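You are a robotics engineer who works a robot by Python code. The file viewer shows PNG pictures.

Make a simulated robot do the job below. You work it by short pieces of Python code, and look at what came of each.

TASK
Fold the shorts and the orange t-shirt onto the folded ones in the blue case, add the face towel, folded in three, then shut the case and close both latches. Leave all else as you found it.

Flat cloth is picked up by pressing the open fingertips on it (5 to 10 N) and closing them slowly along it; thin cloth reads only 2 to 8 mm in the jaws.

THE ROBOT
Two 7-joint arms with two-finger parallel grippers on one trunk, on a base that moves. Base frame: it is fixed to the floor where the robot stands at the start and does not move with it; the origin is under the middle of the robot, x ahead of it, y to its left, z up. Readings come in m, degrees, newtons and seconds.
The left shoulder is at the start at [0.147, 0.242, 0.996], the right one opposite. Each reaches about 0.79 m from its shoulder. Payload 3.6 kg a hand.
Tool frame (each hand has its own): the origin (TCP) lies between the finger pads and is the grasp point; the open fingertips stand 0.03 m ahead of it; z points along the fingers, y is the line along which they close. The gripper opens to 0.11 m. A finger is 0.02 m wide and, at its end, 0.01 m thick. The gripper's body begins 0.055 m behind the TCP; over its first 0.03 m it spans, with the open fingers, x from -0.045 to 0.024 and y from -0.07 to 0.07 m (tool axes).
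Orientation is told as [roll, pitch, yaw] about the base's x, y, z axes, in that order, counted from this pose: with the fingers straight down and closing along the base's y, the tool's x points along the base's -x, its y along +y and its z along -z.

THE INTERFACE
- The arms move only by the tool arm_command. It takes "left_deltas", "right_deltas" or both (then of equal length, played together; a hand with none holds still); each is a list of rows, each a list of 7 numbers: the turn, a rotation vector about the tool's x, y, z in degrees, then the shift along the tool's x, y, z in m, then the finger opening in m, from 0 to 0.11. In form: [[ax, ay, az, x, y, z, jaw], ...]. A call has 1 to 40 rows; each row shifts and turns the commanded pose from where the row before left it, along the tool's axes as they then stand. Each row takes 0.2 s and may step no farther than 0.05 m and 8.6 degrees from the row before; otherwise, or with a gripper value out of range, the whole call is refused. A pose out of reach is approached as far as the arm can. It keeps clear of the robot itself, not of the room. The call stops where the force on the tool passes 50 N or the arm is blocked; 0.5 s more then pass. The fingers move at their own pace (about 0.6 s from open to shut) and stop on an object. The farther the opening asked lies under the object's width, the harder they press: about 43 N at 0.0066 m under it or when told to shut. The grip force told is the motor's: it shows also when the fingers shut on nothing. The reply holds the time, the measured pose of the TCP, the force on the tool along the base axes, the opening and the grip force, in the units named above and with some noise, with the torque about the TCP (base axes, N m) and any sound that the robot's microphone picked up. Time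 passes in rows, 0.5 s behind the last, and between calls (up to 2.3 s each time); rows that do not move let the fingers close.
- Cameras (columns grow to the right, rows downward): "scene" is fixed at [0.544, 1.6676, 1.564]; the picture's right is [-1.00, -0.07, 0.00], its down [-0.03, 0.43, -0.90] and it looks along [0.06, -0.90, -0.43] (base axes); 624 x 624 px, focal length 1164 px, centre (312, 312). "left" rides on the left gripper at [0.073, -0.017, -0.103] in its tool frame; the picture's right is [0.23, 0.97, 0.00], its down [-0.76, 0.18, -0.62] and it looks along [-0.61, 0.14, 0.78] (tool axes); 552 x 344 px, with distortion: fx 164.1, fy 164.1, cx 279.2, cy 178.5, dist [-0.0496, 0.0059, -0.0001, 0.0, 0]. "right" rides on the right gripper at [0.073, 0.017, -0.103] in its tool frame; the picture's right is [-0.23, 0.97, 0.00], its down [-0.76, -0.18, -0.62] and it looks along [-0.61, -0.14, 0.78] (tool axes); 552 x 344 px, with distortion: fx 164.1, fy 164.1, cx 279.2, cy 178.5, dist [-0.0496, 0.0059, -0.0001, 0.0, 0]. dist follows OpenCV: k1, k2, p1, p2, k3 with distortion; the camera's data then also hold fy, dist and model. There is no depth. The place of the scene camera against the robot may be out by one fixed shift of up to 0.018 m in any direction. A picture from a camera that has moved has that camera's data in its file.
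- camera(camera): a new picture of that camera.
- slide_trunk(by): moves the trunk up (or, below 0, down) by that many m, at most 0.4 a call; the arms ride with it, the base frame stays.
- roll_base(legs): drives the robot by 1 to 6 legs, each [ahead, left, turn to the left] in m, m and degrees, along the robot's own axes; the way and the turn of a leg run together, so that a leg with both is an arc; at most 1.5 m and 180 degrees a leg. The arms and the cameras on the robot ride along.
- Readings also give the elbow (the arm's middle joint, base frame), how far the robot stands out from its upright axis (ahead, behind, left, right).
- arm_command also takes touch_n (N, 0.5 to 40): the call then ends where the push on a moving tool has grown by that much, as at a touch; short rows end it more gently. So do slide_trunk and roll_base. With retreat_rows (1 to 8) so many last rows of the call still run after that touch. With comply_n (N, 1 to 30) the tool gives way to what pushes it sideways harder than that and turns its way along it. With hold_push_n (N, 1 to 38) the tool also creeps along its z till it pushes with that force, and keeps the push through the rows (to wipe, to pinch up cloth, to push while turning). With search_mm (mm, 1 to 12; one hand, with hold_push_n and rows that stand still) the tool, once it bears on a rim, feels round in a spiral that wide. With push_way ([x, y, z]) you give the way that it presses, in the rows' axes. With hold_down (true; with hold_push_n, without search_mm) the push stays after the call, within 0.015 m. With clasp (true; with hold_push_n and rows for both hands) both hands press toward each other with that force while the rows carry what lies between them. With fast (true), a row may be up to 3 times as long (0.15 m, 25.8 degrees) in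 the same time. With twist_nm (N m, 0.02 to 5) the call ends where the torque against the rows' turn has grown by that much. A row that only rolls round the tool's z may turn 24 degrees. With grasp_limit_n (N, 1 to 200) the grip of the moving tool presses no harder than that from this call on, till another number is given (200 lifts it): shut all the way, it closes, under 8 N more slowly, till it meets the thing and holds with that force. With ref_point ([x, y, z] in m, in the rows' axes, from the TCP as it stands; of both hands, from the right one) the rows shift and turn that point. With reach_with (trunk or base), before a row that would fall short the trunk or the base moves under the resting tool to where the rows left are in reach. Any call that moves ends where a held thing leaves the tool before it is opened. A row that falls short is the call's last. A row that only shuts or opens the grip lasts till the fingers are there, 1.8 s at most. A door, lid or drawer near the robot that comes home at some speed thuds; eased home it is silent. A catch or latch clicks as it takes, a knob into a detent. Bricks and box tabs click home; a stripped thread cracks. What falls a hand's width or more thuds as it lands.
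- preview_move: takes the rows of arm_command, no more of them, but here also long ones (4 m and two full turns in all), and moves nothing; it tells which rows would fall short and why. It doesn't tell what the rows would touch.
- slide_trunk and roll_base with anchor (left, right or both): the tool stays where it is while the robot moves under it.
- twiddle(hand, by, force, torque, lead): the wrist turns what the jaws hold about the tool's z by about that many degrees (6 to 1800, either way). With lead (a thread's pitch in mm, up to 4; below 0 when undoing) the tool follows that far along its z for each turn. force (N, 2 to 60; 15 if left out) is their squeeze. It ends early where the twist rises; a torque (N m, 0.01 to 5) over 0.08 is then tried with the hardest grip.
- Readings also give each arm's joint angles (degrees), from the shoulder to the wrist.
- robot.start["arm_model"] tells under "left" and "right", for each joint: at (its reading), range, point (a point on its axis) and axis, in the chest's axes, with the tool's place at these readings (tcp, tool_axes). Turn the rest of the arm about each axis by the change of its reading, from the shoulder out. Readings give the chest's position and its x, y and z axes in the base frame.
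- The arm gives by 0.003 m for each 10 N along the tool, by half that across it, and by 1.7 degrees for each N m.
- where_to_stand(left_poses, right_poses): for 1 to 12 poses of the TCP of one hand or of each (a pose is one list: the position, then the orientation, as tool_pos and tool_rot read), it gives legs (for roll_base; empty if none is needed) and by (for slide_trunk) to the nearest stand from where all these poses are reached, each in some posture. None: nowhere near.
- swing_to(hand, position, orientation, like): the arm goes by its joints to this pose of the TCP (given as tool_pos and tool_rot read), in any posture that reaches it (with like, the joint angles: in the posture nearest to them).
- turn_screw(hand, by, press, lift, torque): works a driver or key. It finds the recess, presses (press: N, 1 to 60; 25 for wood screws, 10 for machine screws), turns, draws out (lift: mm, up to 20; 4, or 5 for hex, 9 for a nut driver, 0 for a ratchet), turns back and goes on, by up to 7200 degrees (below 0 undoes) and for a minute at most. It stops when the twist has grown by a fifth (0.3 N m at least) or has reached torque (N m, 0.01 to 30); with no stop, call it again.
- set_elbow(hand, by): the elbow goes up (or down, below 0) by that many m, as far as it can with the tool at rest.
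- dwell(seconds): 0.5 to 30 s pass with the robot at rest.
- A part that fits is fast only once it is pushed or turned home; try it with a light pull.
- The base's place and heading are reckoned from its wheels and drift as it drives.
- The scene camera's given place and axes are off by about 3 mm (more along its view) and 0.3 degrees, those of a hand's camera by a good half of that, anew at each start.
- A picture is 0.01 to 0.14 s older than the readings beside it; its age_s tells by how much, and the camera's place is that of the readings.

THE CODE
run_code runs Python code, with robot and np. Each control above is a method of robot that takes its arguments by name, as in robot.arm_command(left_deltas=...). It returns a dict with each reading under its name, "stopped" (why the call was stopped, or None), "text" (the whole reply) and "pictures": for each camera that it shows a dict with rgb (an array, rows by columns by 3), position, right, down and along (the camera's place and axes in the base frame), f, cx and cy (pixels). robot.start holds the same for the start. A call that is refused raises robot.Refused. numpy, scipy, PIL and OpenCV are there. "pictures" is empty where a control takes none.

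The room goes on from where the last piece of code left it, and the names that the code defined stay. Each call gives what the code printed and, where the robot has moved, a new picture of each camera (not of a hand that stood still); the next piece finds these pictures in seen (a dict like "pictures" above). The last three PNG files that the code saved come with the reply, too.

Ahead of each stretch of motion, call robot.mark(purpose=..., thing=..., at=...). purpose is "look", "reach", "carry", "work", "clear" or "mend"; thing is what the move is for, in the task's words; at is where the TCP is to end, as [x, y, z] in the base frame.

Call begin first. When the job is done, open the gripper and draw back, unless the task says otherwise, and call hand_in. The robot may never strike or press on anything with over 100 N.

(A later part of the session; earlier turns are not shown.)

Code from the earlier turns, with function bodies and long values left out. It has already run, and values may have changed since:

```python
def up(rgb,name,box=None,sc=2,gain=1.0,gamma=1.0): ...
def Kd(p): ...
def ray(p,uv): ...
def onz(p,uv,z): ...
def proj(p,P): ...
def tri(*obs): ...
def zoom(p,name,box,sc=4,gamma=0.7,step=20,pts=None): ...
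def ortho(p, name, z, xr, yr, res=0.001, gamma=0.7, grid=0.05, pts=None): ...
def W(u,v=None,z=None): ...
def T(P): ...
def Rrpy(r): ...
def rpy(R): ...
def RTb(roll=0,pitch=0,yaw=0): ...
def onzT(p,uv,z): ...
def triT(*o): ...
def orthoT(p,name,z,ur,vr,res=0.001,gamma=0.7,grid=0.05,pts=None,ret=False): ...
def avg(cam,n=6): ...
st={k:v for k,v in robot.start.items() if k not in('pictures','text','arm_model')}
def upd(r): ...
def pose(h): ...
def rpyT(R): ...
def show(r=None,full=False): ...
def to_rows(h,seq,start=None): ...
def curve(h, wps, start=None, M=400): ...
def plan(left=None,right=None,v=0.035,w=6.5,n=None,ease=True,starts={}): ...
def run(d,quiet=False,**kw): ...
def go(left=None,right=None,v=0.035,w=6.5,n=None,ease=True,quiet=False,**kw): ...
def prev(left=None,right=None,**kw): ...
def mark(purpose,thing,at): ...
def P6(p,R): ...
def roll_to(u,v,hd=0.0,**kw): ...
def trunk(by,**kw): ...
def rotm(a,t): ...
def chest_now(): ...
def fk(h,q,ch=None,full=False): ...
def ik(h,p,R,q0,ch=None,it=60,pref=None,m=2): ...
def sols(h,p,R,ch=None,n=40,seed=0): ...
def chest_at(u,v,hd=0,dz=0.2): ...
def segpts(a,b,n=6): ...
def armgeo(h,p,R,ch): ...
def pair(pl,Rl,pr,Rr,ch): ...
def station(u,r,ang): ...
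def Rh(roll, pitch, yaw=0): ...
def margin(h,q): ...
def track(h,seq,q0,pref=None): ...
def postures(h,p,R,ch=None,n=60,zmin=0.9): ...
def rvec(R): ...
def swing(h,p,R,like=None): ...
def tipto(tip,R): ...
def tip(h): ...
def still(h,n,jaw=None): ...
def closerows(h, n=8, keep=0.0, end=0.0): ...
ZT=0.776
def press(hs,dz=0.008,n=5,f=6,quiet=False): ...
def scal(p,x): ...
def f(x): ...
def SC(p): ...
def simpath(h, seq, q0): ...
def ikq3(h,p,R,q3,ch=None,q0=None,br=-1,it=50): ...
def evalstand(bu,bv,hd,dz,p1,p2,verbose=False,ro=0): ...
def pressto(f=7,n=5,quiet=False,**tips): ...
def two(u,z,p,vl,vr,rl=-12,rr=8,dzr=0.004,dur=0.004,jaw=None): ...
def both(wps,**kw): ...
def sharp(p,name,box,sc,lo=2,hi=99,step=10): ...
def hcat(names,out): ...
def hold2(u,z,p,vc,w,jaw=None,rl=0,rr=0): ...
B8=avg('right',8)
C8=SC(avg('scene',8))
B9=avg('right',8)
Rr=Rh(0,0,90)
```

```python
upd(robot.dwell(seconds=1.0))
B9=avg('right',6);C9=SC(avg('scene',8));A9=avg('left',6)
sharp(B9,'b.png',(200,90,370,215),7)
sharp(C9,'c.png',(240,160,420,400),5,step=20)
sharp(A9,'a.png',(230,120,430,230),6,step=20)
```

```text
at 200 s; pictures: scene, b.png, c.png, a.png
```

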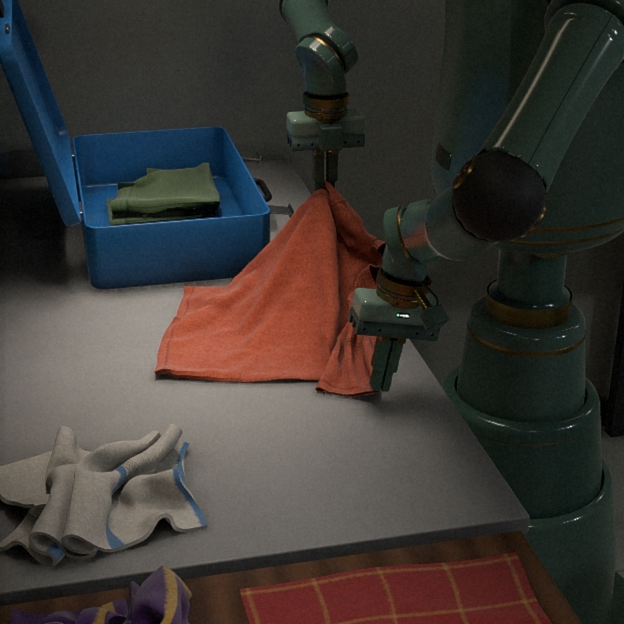

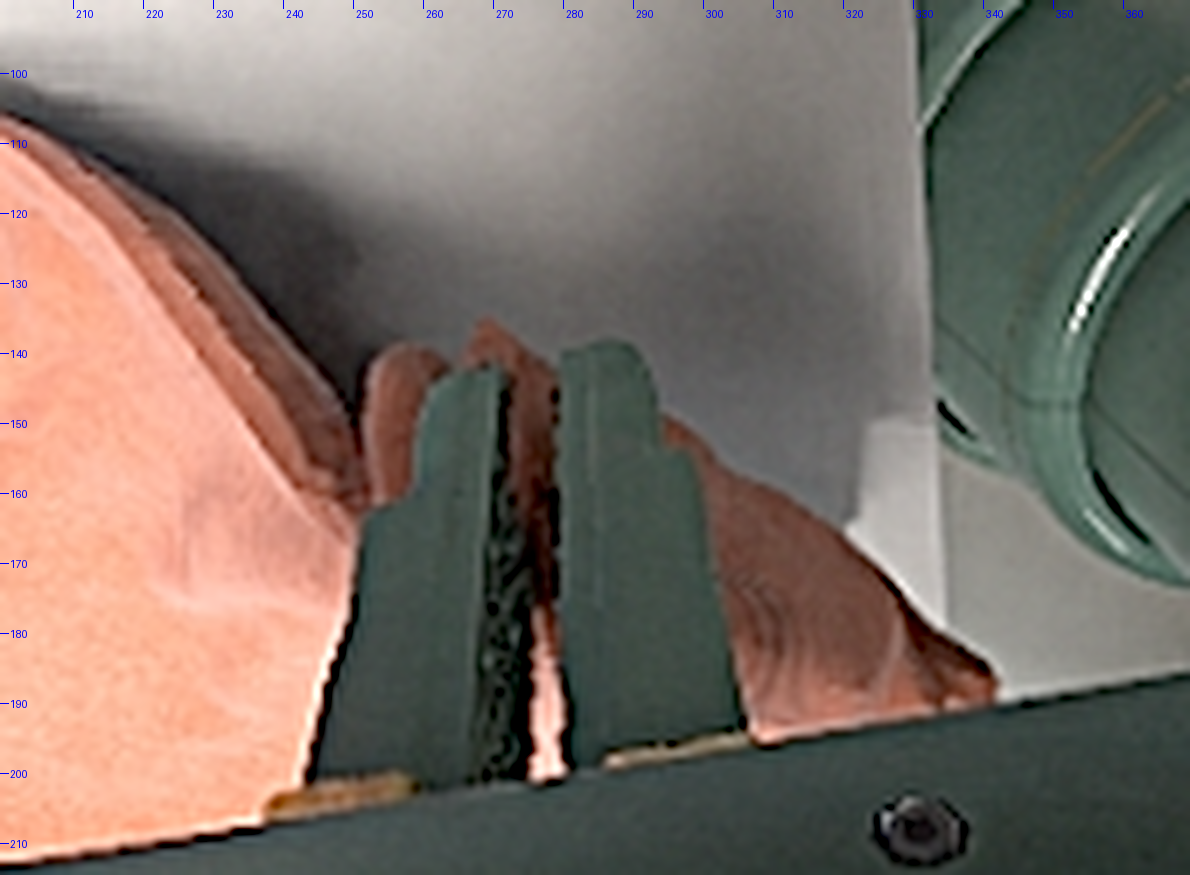

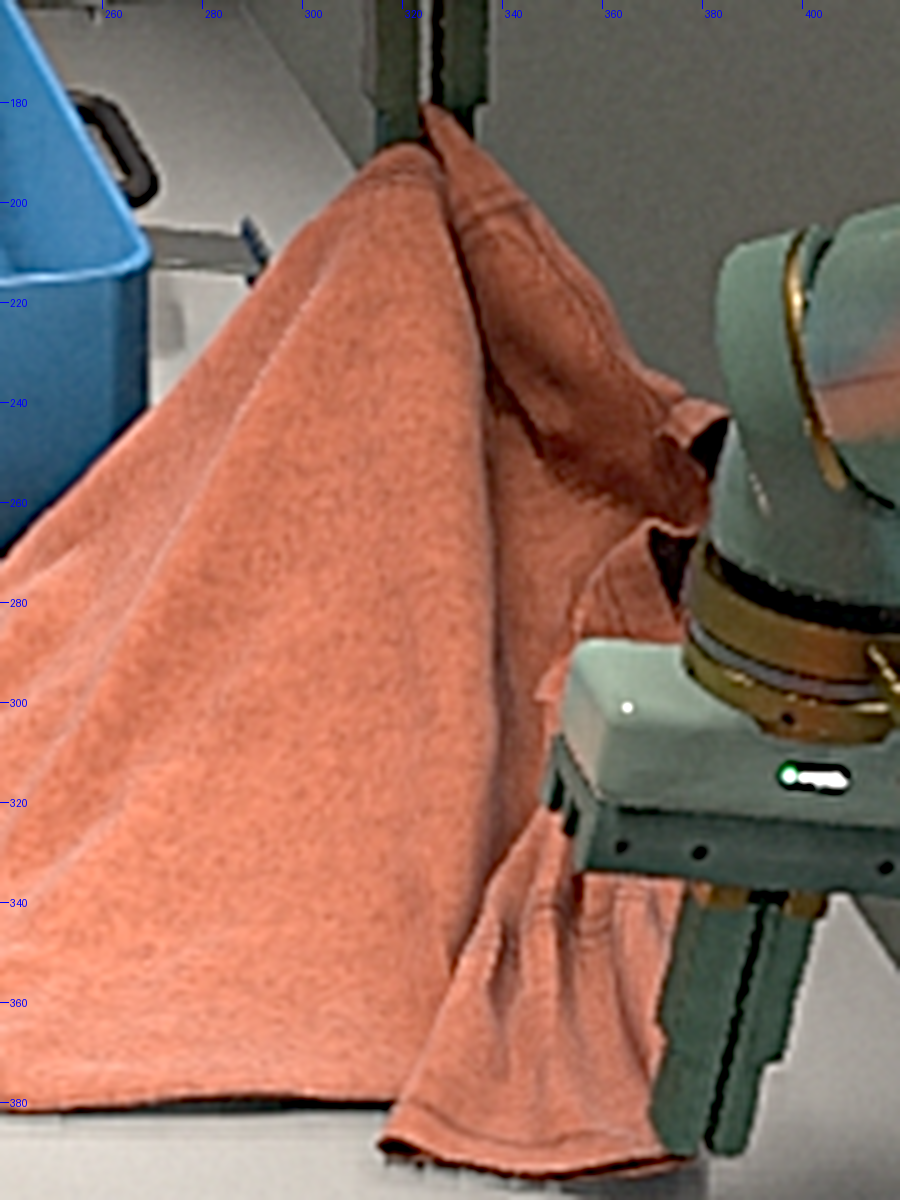

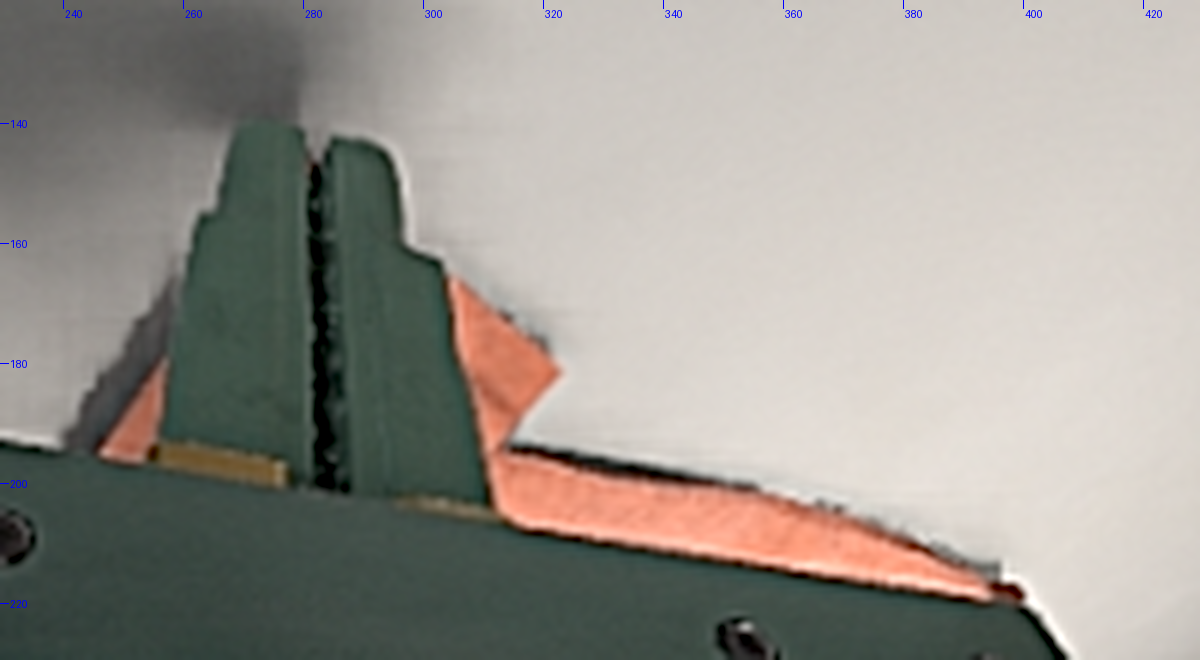

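```python
Rr=Rh(0,0,90);Rl=pose('left')[1]
mark('work','the orange t-shirt',[0.61,-0.11,0.825])
go(left=[(tipto([0.61,0.152,0.80],Rl),Rl),(tipto([0.61,0.205,0.80],Rl),Rl),(tipto([0.61,0.265,0.80],Rl),Rl)],
   right=[(tipto([0.61,-0.215,0.875],Rr),Rr),(tipto([0.61,-0.165,0.83],Rr),Rr),(tipto([0.61,-0.105,0.80],Rr),Rr)],v=0.02)
B9=avg('right',3);sharp(B9,'b.png',(170,40,370,215),6)
```

```text
| left joints allow a turn about the tool's z of: [200.0, -240.0]
  | right joints allow a turn about the tool's z of: [190.0, -210.0]
L [0.6048 0.2651 0.8288] [  9.8   0.1 -89.9] F [-0.1 -0.2 -0.2] gap 0.0021 gf 15.1 elb [0.51 0.47 1.21] q [54, 59, -114, 114, 42, -60, 13]
R [ 0.6113 -0.1045  0.8303] [ 0.  -0.1 89.8] F [-0.2  0.4  0.3] gap 0.006 gf 8.1 elb [ 0.59 -0.37  1.13] q [50, 25, -103, 102, 68, -85, 24]
base [ 0.336 -0.022] -0.3 chest [ 0.357 -0.021  1.336] out [0.33, 0.31, 0.57, 0.41] t 203.0
at 203 s; pictures: scene, right, left, b.png
```

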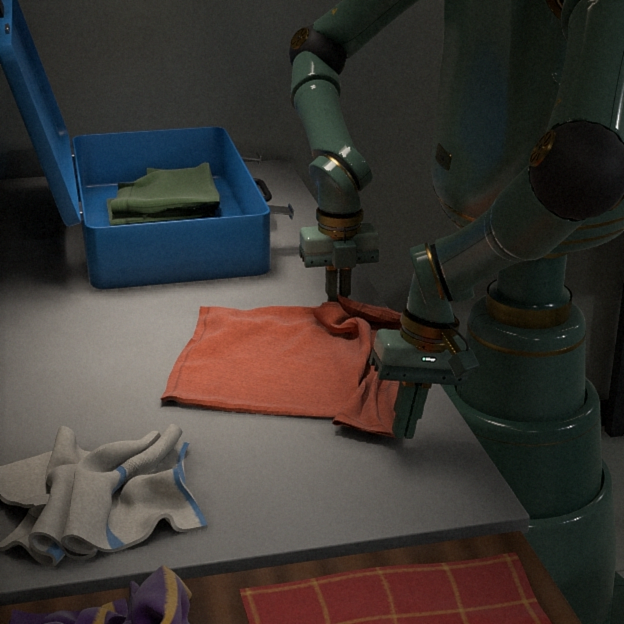

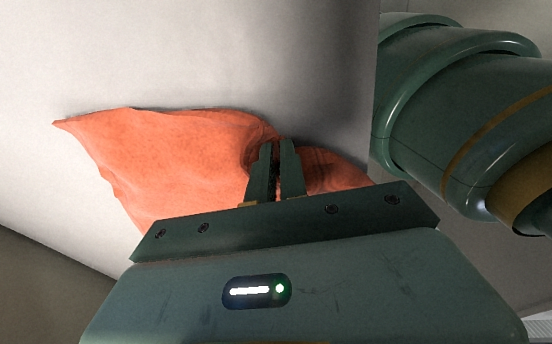

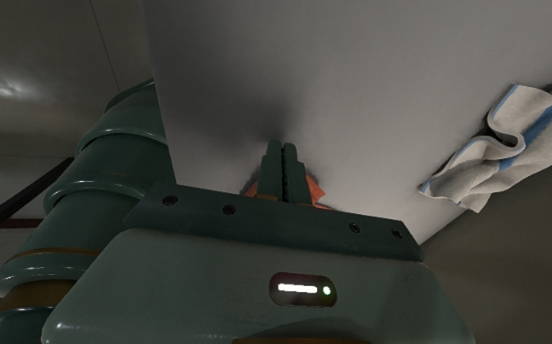

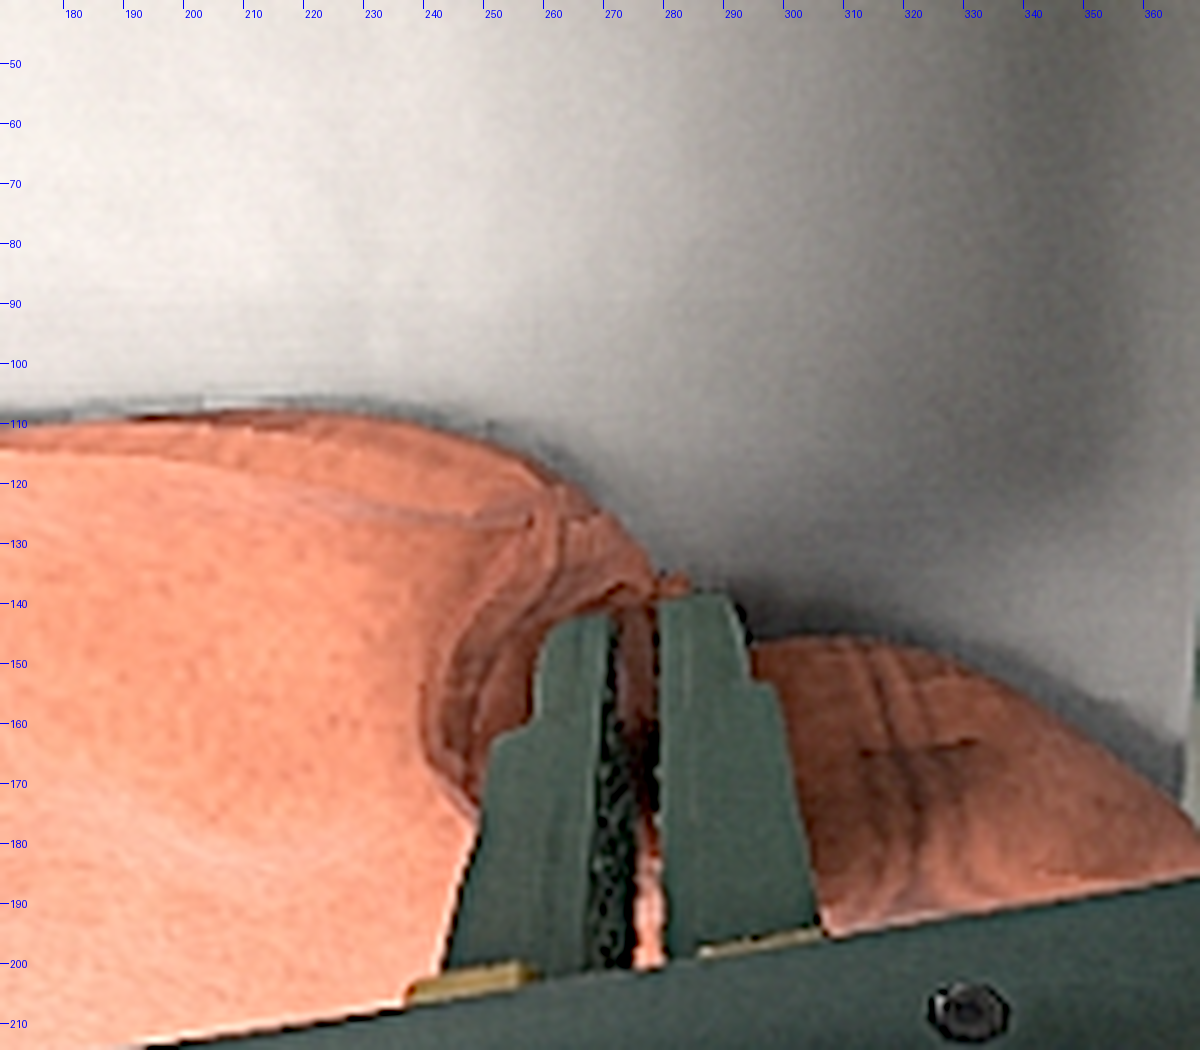

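```python
Rr=Rh(0,0,90)
go(right=[(tipto([0.61,-0.19,0.80],Rr),Rr)],v=0.01,ease=False,touch_n=1.5)
t=tip('right');print(t,np.linalg.norm(t-tip('left')))
mark('reach','the orange t-shirt',[0.66,-0.12,1.0])
go(right=[(tipto(t+[0,-0.003,0.002],Rr),Rr,0.04),(tipto(t+[0,-0.01,0.06],Rr),Rr,0.05),([0.68,-0.12,1.02],Rh(0,0,90),0.11)],v=0.03)
B8=avg('right',8);C8=SC(avg('scene',8))
orthoT(B8,'o.png',ZT+0.012,(0.50,0.98),(-0.3,0.3),res=0.0005,gamma=1.0)
sharp(C8,'c.png',(140,275,440,450),4.5,step=20)
```

```text
STOPPED: stopped in row 9 (right hand): the force on the tool changed by as much as was asked; the commanded pose now lies on the row's line, as far along as the tool got
  | right joints allow a turn about the tool's z of: [210.0, -210.0]
  | stopped in row 9 (right hand): the force on the tool changed by as much as was asked; the commanded pose now lies on the row's line, as far along as the tool got
L [0.6041 0.2647 0.8294] [  9.8   0.1 -89.9] F [ 0.  -1.3 -0.2] gap 0.0021 gf 15.4 elb [0.51 0.47 1.21] q [53, 59, -114, 114, 42, -60, 13]
R [ 0.6102 -0.1871  0.8301] [ 0.   0.2 89.9] F [-0.3  1.3  0. ] gap 0.0057 gf 8.1 elb [ 0.56 -0.44  1.16] q [51, 39, -104, 108, 64, -78, 16]
base [ 0.336 -0.022] -0.3 chest [ 0.357 -0.022  1.337] out [0.33, 0.31, 0.57, 0.48] t 207.5
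[ 0.61020114 -0.1872021   0.80010018] 0.45196655753561293
  | right joints allow a turn about the tool's z of: [140.0, -200.0]
L [0.6042 0.265  0.8294] [  9.8   0.2 -89.9] F [-0.2 -0.3 -0.2] gap 0.0021 gf 15.4 elb [0.51 0.47 1.21] q [53, 59, -114, 114, 42, -60, 13]
R [ 0.6794 -0.1205  1.0209] [-0.2  0.  89.9] F [0.5 0.5 0. ] gap 0.1099 gf 0.0 elb [ 0.64 -0.4   1.25] q [76, 32, -97, 119, 101, -101, 30]
base [ 0.336 -0.022] -0.3 chest [ 0.357 -0.021  1.337] out [0.41, 0.31, 0.57, 0.44] t 210.4
at 210 s; pictures: scene, right, o.png, c.png
```

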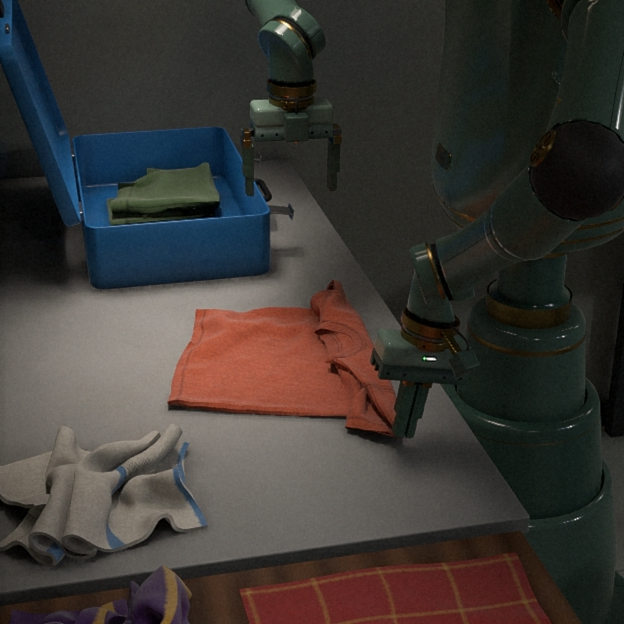

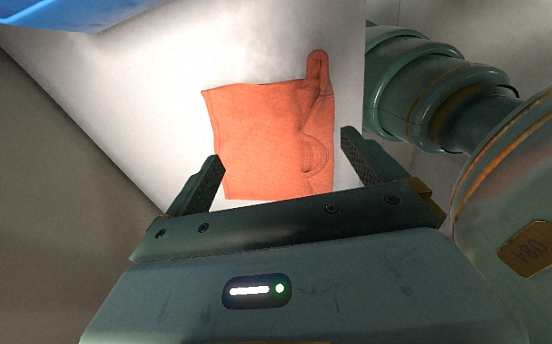

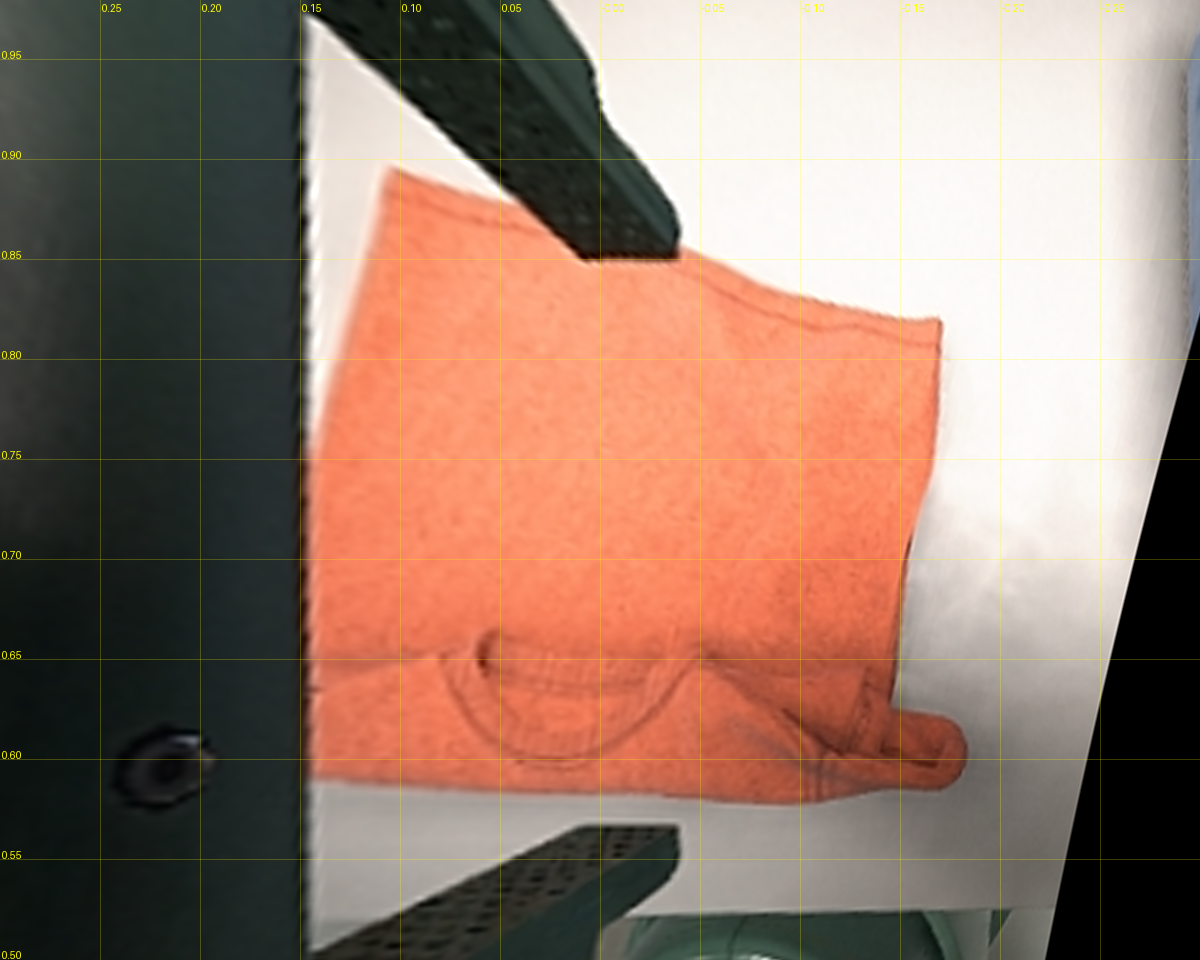

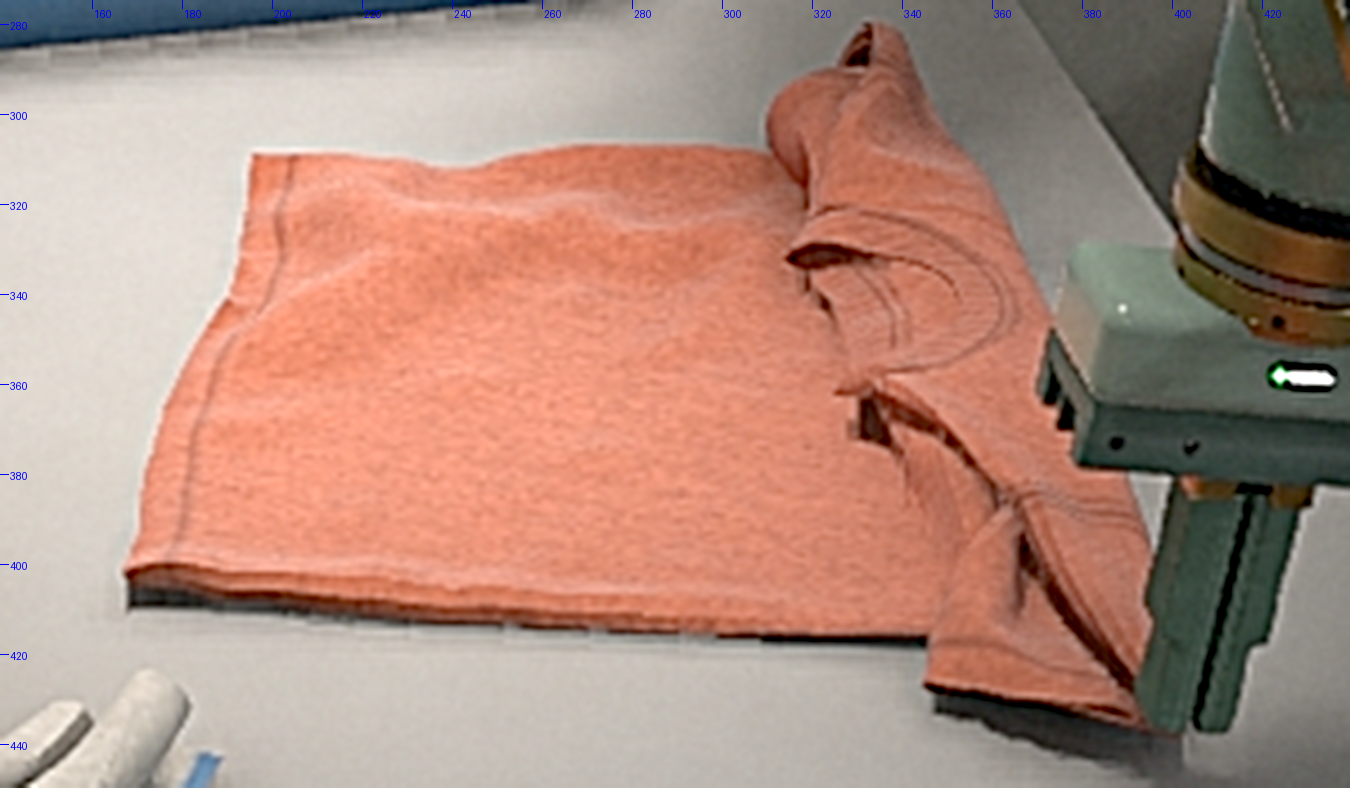

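```python
Rl=pose('left')[1];t=tip('left')
mark('reach','the orange t-shirt',[0.64,0.16,0.97])
go(left=[(tipto(t+[0,0.003,0],Rl),Rl,0.035),(tipto(t+[0,0.01,0.06],Rl),Rl,0.05),([0.64,0.17,0.97],Rh(0,0,-90),0.11)],right=[([0.67,-0.115,1.0],Rh(0,0,90),0.11),([0.655,-0.11,0.97],Rh(0,0,90),0.11),([0.635,-0.105,0.93],Rh(0,0,90),0.11)],v=0.03)
A8=avg('left',8);B8=avg('right',8);C8=SC(avg('scene',8))
orthoT(A8,'ol.png',ZT+0.012,(0.54,0.94),(-0.05,0.33),res=0.0004,gamma=0.6,grid=0.02)
orthoT(B8,'o.png',ZT+0.012,(0.54,0.74),(-0.22,0.06),res=0.0003,gamma=1.0,grid=0.02)
sharp(C8,'c.png',(280,270,440,450),6,step=20)
```

```text
| left joints allow a turn about the tool's z of: [190.0, -150.0]
  | right joints allow a turn about the tool's z of: [140.0, -200.0]
L [0.64   0.1697 0.9705] [  0.   -0.3 -90.1] F [0. 0. 0.] gap 0.1099 gf 0.1 elb [0.59 0.44 1.26] q [75, 49, -108, 127, 86, -86, 20]
R [ 0.6342 -0.105   0.9294] [-0.2  0.  89.9] F [ 0.6  0.6 -0.1] gap 0.1099 gf 0.0 elb [ 0.62 -0.39  1.19] q [64, 28, -102, 115, 84, -95, 32]
base [ 0.336 -0.022] -0.3 chest [ 0.357 -0.021  1.336] out [0.37, 0.31, 0.53, 0.42] t 212.9
at 213 s; pictures: scene, right, left, ol.png, o.png, c.png
```

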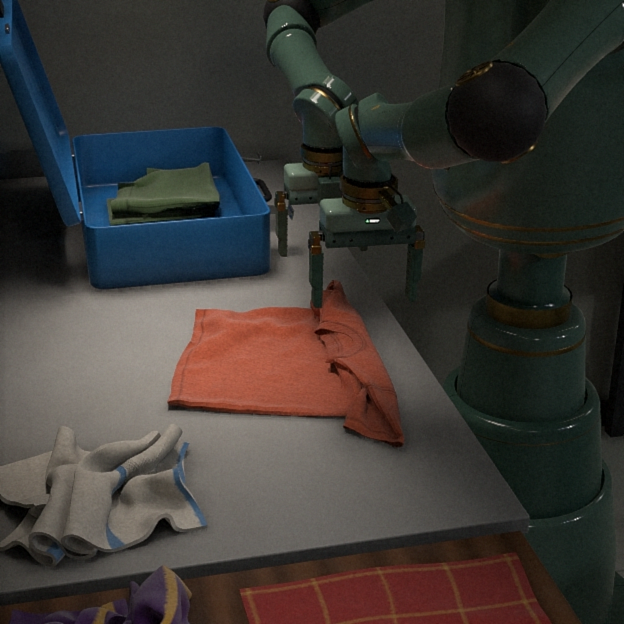

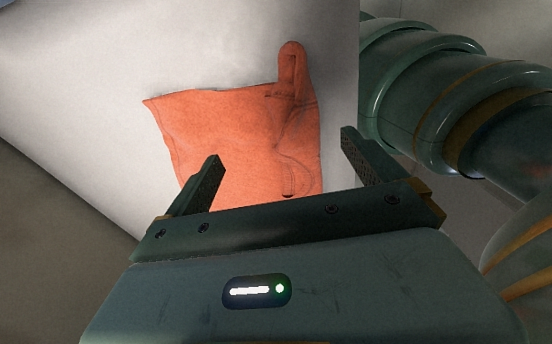

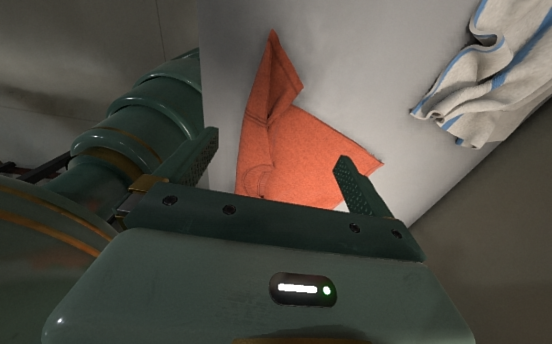

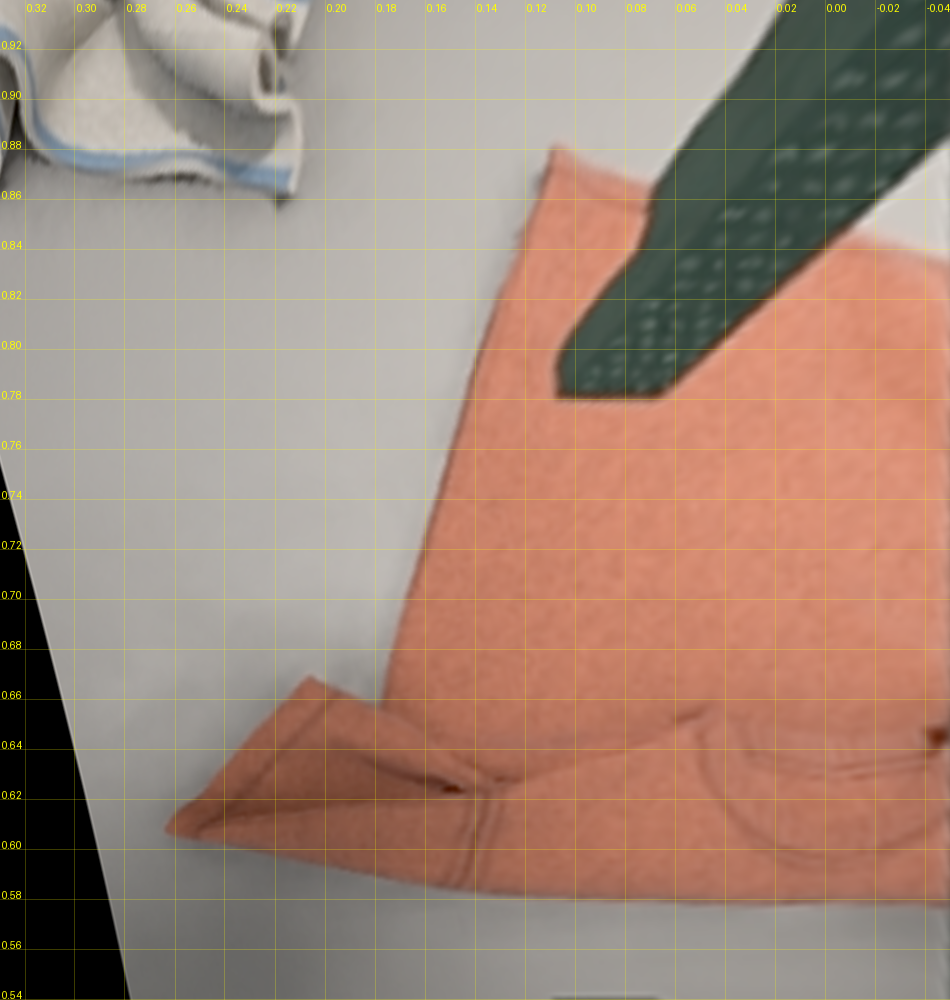

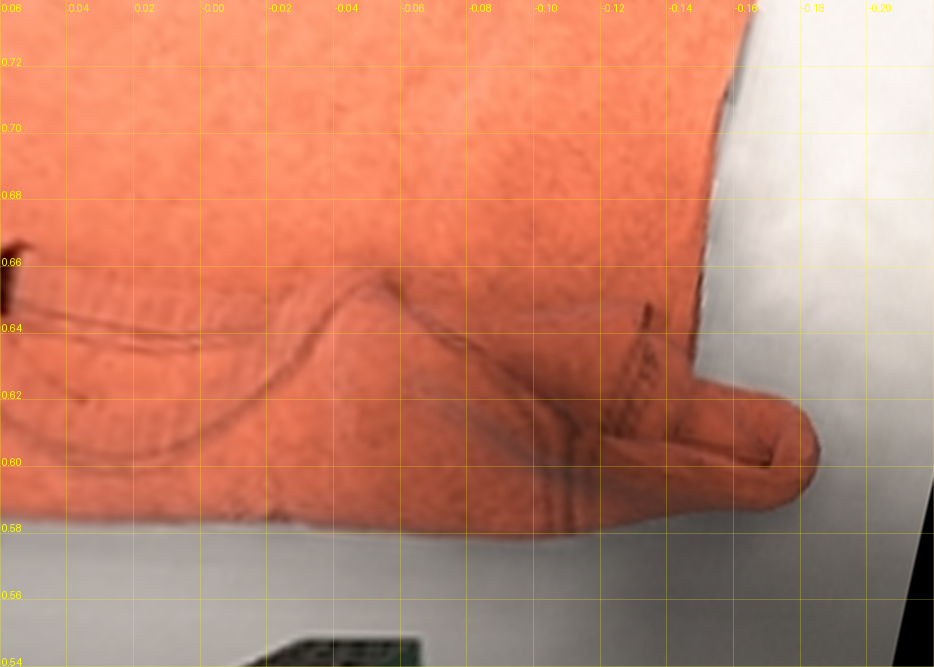

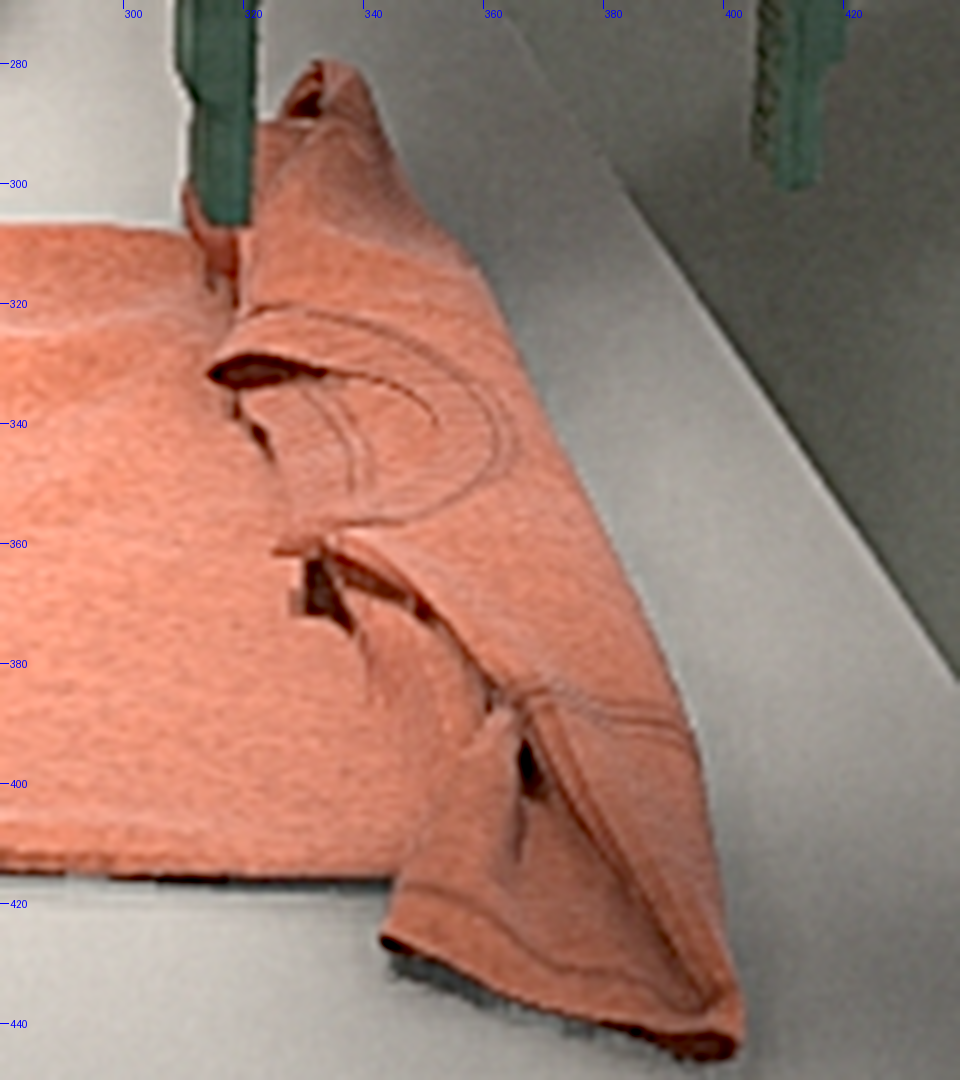

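```python
ax=np.array([0.97,-0.245,0]);hx=np.array([0.245,0.97,0])
cl=np.array([0.882,0.108,ZT]);cr=np.array([0.820,-0.170,ZT])
tl=cl-hx*0.018-ax*0.012;tr=cr+hx*0.018-ax*0.012
Rl=Rh(0,0,-104);Rr=Rh(0,0,76)
mark('reach','the orange t-shirt',tl+[0,0,0.03])
mv=dict(left=[(tipto(tl+[0,0,0.20],Rl),Rl,0.04)],right=[(tipto(tr+[0,0,0.20],Rr),Rr,0.04)],v=0.04)
r=prev(**mv)
if 'fall short' not in r['text']:
    go(**mv,quiet=True); trunk(-0.14)
    A8=avg('left',4);B8=avg('right',4)
    orthoT(A8,'o1.png',ZT+0.006,(0.78,0.96),(0.02,0.20),res=0.0003,gamma=0.6,grid=0.02,pts=[tl])
    orthoT(B8,'o2.png',ZT+0.006,(0.73,0.91),(-0.25,-0.07),res=0.0003,gamma=1.0,grid=0.02,pts=[tr]);hcat(['o1.png','o2.png'],'o.png')
```

```text
9 rows: every row is in reach
L [0.8666 0.0939 0.8666] [-1.000e-01  0.000e+00 -1.038e+02] F [ 0.3 -0.3 -0.1] gap 0.0398 gf 0.0 elb [0.69 0.32 1.09] q [78, 24, -84, 81, 104, -102, -15]
R [ 0.8132 -0.1498  0.8664] [ 0.4 -0.1 76.4] F [0.1 0.2 0. ] gap 0.04 gf 0.0 elb [ 0.68 -0.4   1.1 ] q [79, 31, -90, 96, 104, -98, 20]
base [ 0.336 -0.022] -0.3 chest [ 0.389 -0.021  1.197] out [0.59, 0.31, 0.41, 0.44] t 217.5
travel [-0.31, 0.453]
at 218 s; pictures: scene, right, left, o.png
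```

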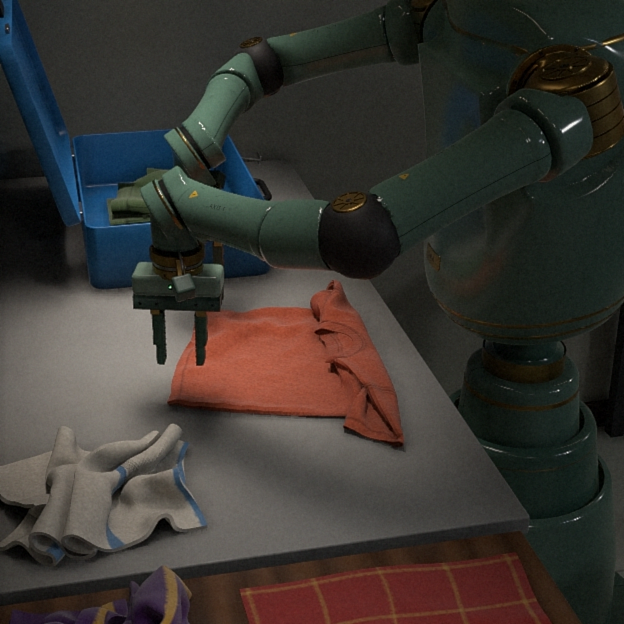

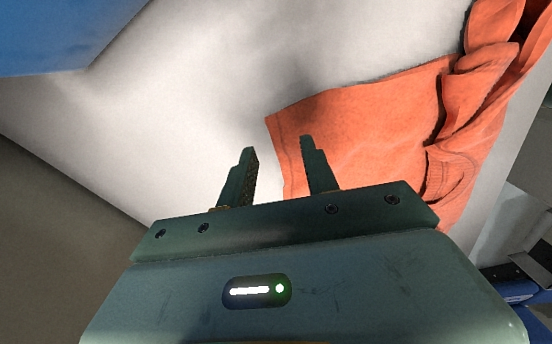

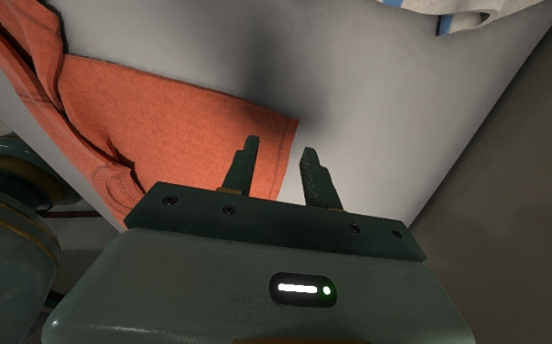

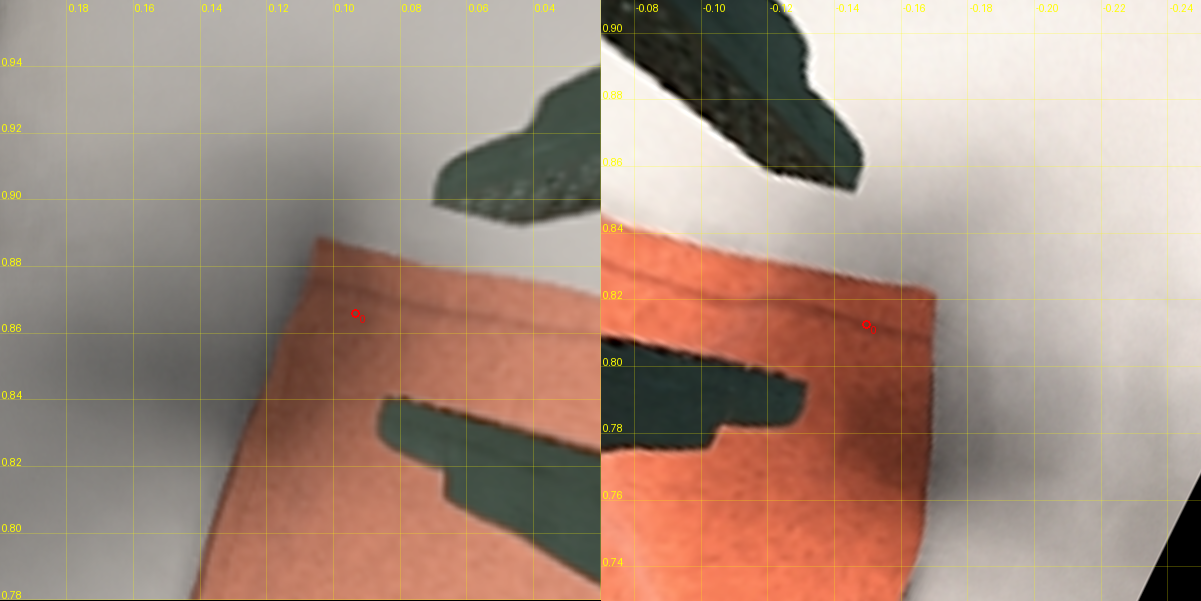

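```python
tl=tl+[0.005,0,0];tr=tr+[0.001,0,0]
go(left=[(tipto(tl+[0,0,0.014],Rl),Rl)],right=[(tipto(tr+[0,0,0.016],Rr),Rr)],v=0.02,quiet=True)
press(['left','right'],0.008,4,6,quiet=True)
mark('work','the orange t-shirt',[0.63,-0.02,1.22])
r=run({'left_deltas':closerows('left',8,-0.85)+still('left',1,0.0),'right_deltas':closerows('right',8,0.85)+still('right',1,0.0)},hold_push_n=6)
Wd=np.linalg.norm(tip('left')-tip('right'));print(Wd)
if st['left_finger_gap']>0.001 and st['right_finger_gap']>0.001:
    a_=Rh(0,0,-98);b_=Rh(0,0,82);mid=np.array([0.76,-0.02,0.90]);h2=np.array([np.sin(np.radians(8)),np.cos(np.radians(8)),0])*Wd/2
    both([((tipto(mid+h2,a_),a_),(tipto(mid-h2,b_),b_)),hold2(0.665,1.02,0,-0.01,Wd)],v=0.03,quiet=True)
    trunk(0.17)
```

```text
tips [array([0.8696, 0.0932, 0.7763]), array([ 0.8145, -0.1487,  0.7819])]
  | left joints allow a turn about the tool's z of: [150.0, -190.0]
  | right joints allow a turn about the tool's z of: [150.0, -190.0]
L [0.8548 0.097  0.8062] [ 1.00e-01  1.00e-01 -1.04e+02] F [1.4 0.2 6.5] gap 0.0039 gf 6.2 elb [0.68 0.32 1.06] q [71, 23, -85, 78, 95, -95, -19]
R [ 0.7992 -0.1448  0.812 ] [ 0.  -0.2 75.8] F [ 1.7 -0.2  6.2] gap 0.0039 gf 7.6 elb [ 0.67 -0.39  1.07] q [73, 30, -92, 94, 95, -93, 19]
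base [ 0.336 -0.022] -0.3 chest [ 0.389 -0.022  1.197] out [0.58, 0.31, 0.41, 0.43] t 223.1
0.24806844814331092
13 rows: every row is in reach
L [0.6647 0.1147 1.2164] [ -0.2   0.1 -90. ] F [ 0.2  0.  -0.3] gap 0.0039 gf 5.5 elb [0.62 0.4  1.44] q [111, 40, -102, 129, 132, -98, 26]
R [ 0.6636 -0.1332  1.2163] [ 0.   0.4 89.9] F [-0.  -0.1 -0.5] gap 0.0032 gf 5.4 elb [ 0.63 -0.41  1.45] q [112, 34, -103, 127, 132, -95, 28]
base [ 0.336 -0.022] -0.3 chest [ 0.353 -0.022  1.366] out [0.38, 0.31, 0.49, 0.46] t 229.3
travel [-0.48, 0.283]
at 230 s; pictures: scene, right, left
```

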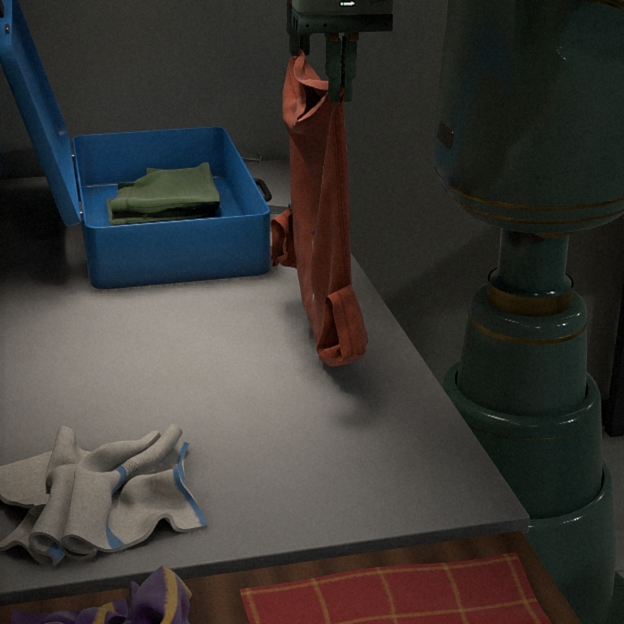

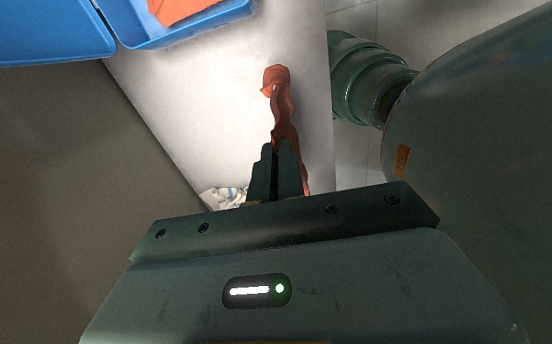

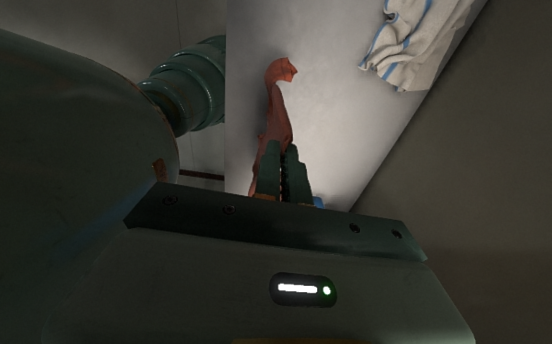

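```python
w_=hold2(0.664,1.186,0,-0.01,0.285)
go(left=[w_[0]],right=[w_[1]],v=0.004,ease=False,touch_n=1.2)
Wd=np.linalg.norm(tip('left')-tip('right'));print(Wd)
upd(robot.dwell(seconds=1.0))
C9=SC(avg('scene',6));sharp(C9,'c.png',(240,30,400,380),3.6,step=20)
A9=avg('left',4);B9=avg('right',4);sharp(A9,'a1.png',(235,45,325,200),6);sharp(B9,'b1.png',(235,45,325,200),6);hcat(['a1.png','b1.png'],'a.png')
```

```text
STOPPED: stopped in row 5 (left hand): the force on the tool changed by as much as was asked; the commanded pose now lies on the row's line, as far along as the tool got
  | left joints allow a turn about the tool's z of: [240.0, -180.0]
  | right joints allow a turn about the tool's z of: [190.0, -240.0]
  | stopped in row 5 (left hand): the force on the tool changed by as much as was asked; the commanded pose now lies on the row's line, as far along as the tool got
L [0.6646 0.1239 1.2169] [ -0.1   0.1 -90. ] F [ 0.1 -0.5 -0.2] gap 0.0039 gf 4.9 elb [0.61 0.41 1.44] q [111, 42, -102, 129, 132, -99, 26]
R [ 0.6636 -0.1444  1.217 ] [-0.1  0.  89.9] F [ 0.2  0.6 -0.3] gap 0.0032 gf 5.1 elb [ 0.62 -0.43  1.45] q [112, 37, -103, 128, 131, -96, 27]
base [ 0.336 -0.022] -0.3 chest [ 0.353 -0.022  1.366] out [0.38, 0.31, 0.5, 0.47] t 231.9
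0.26838832425402365
at 233 s; pictures: scene, right, left, c.png, a.png
```

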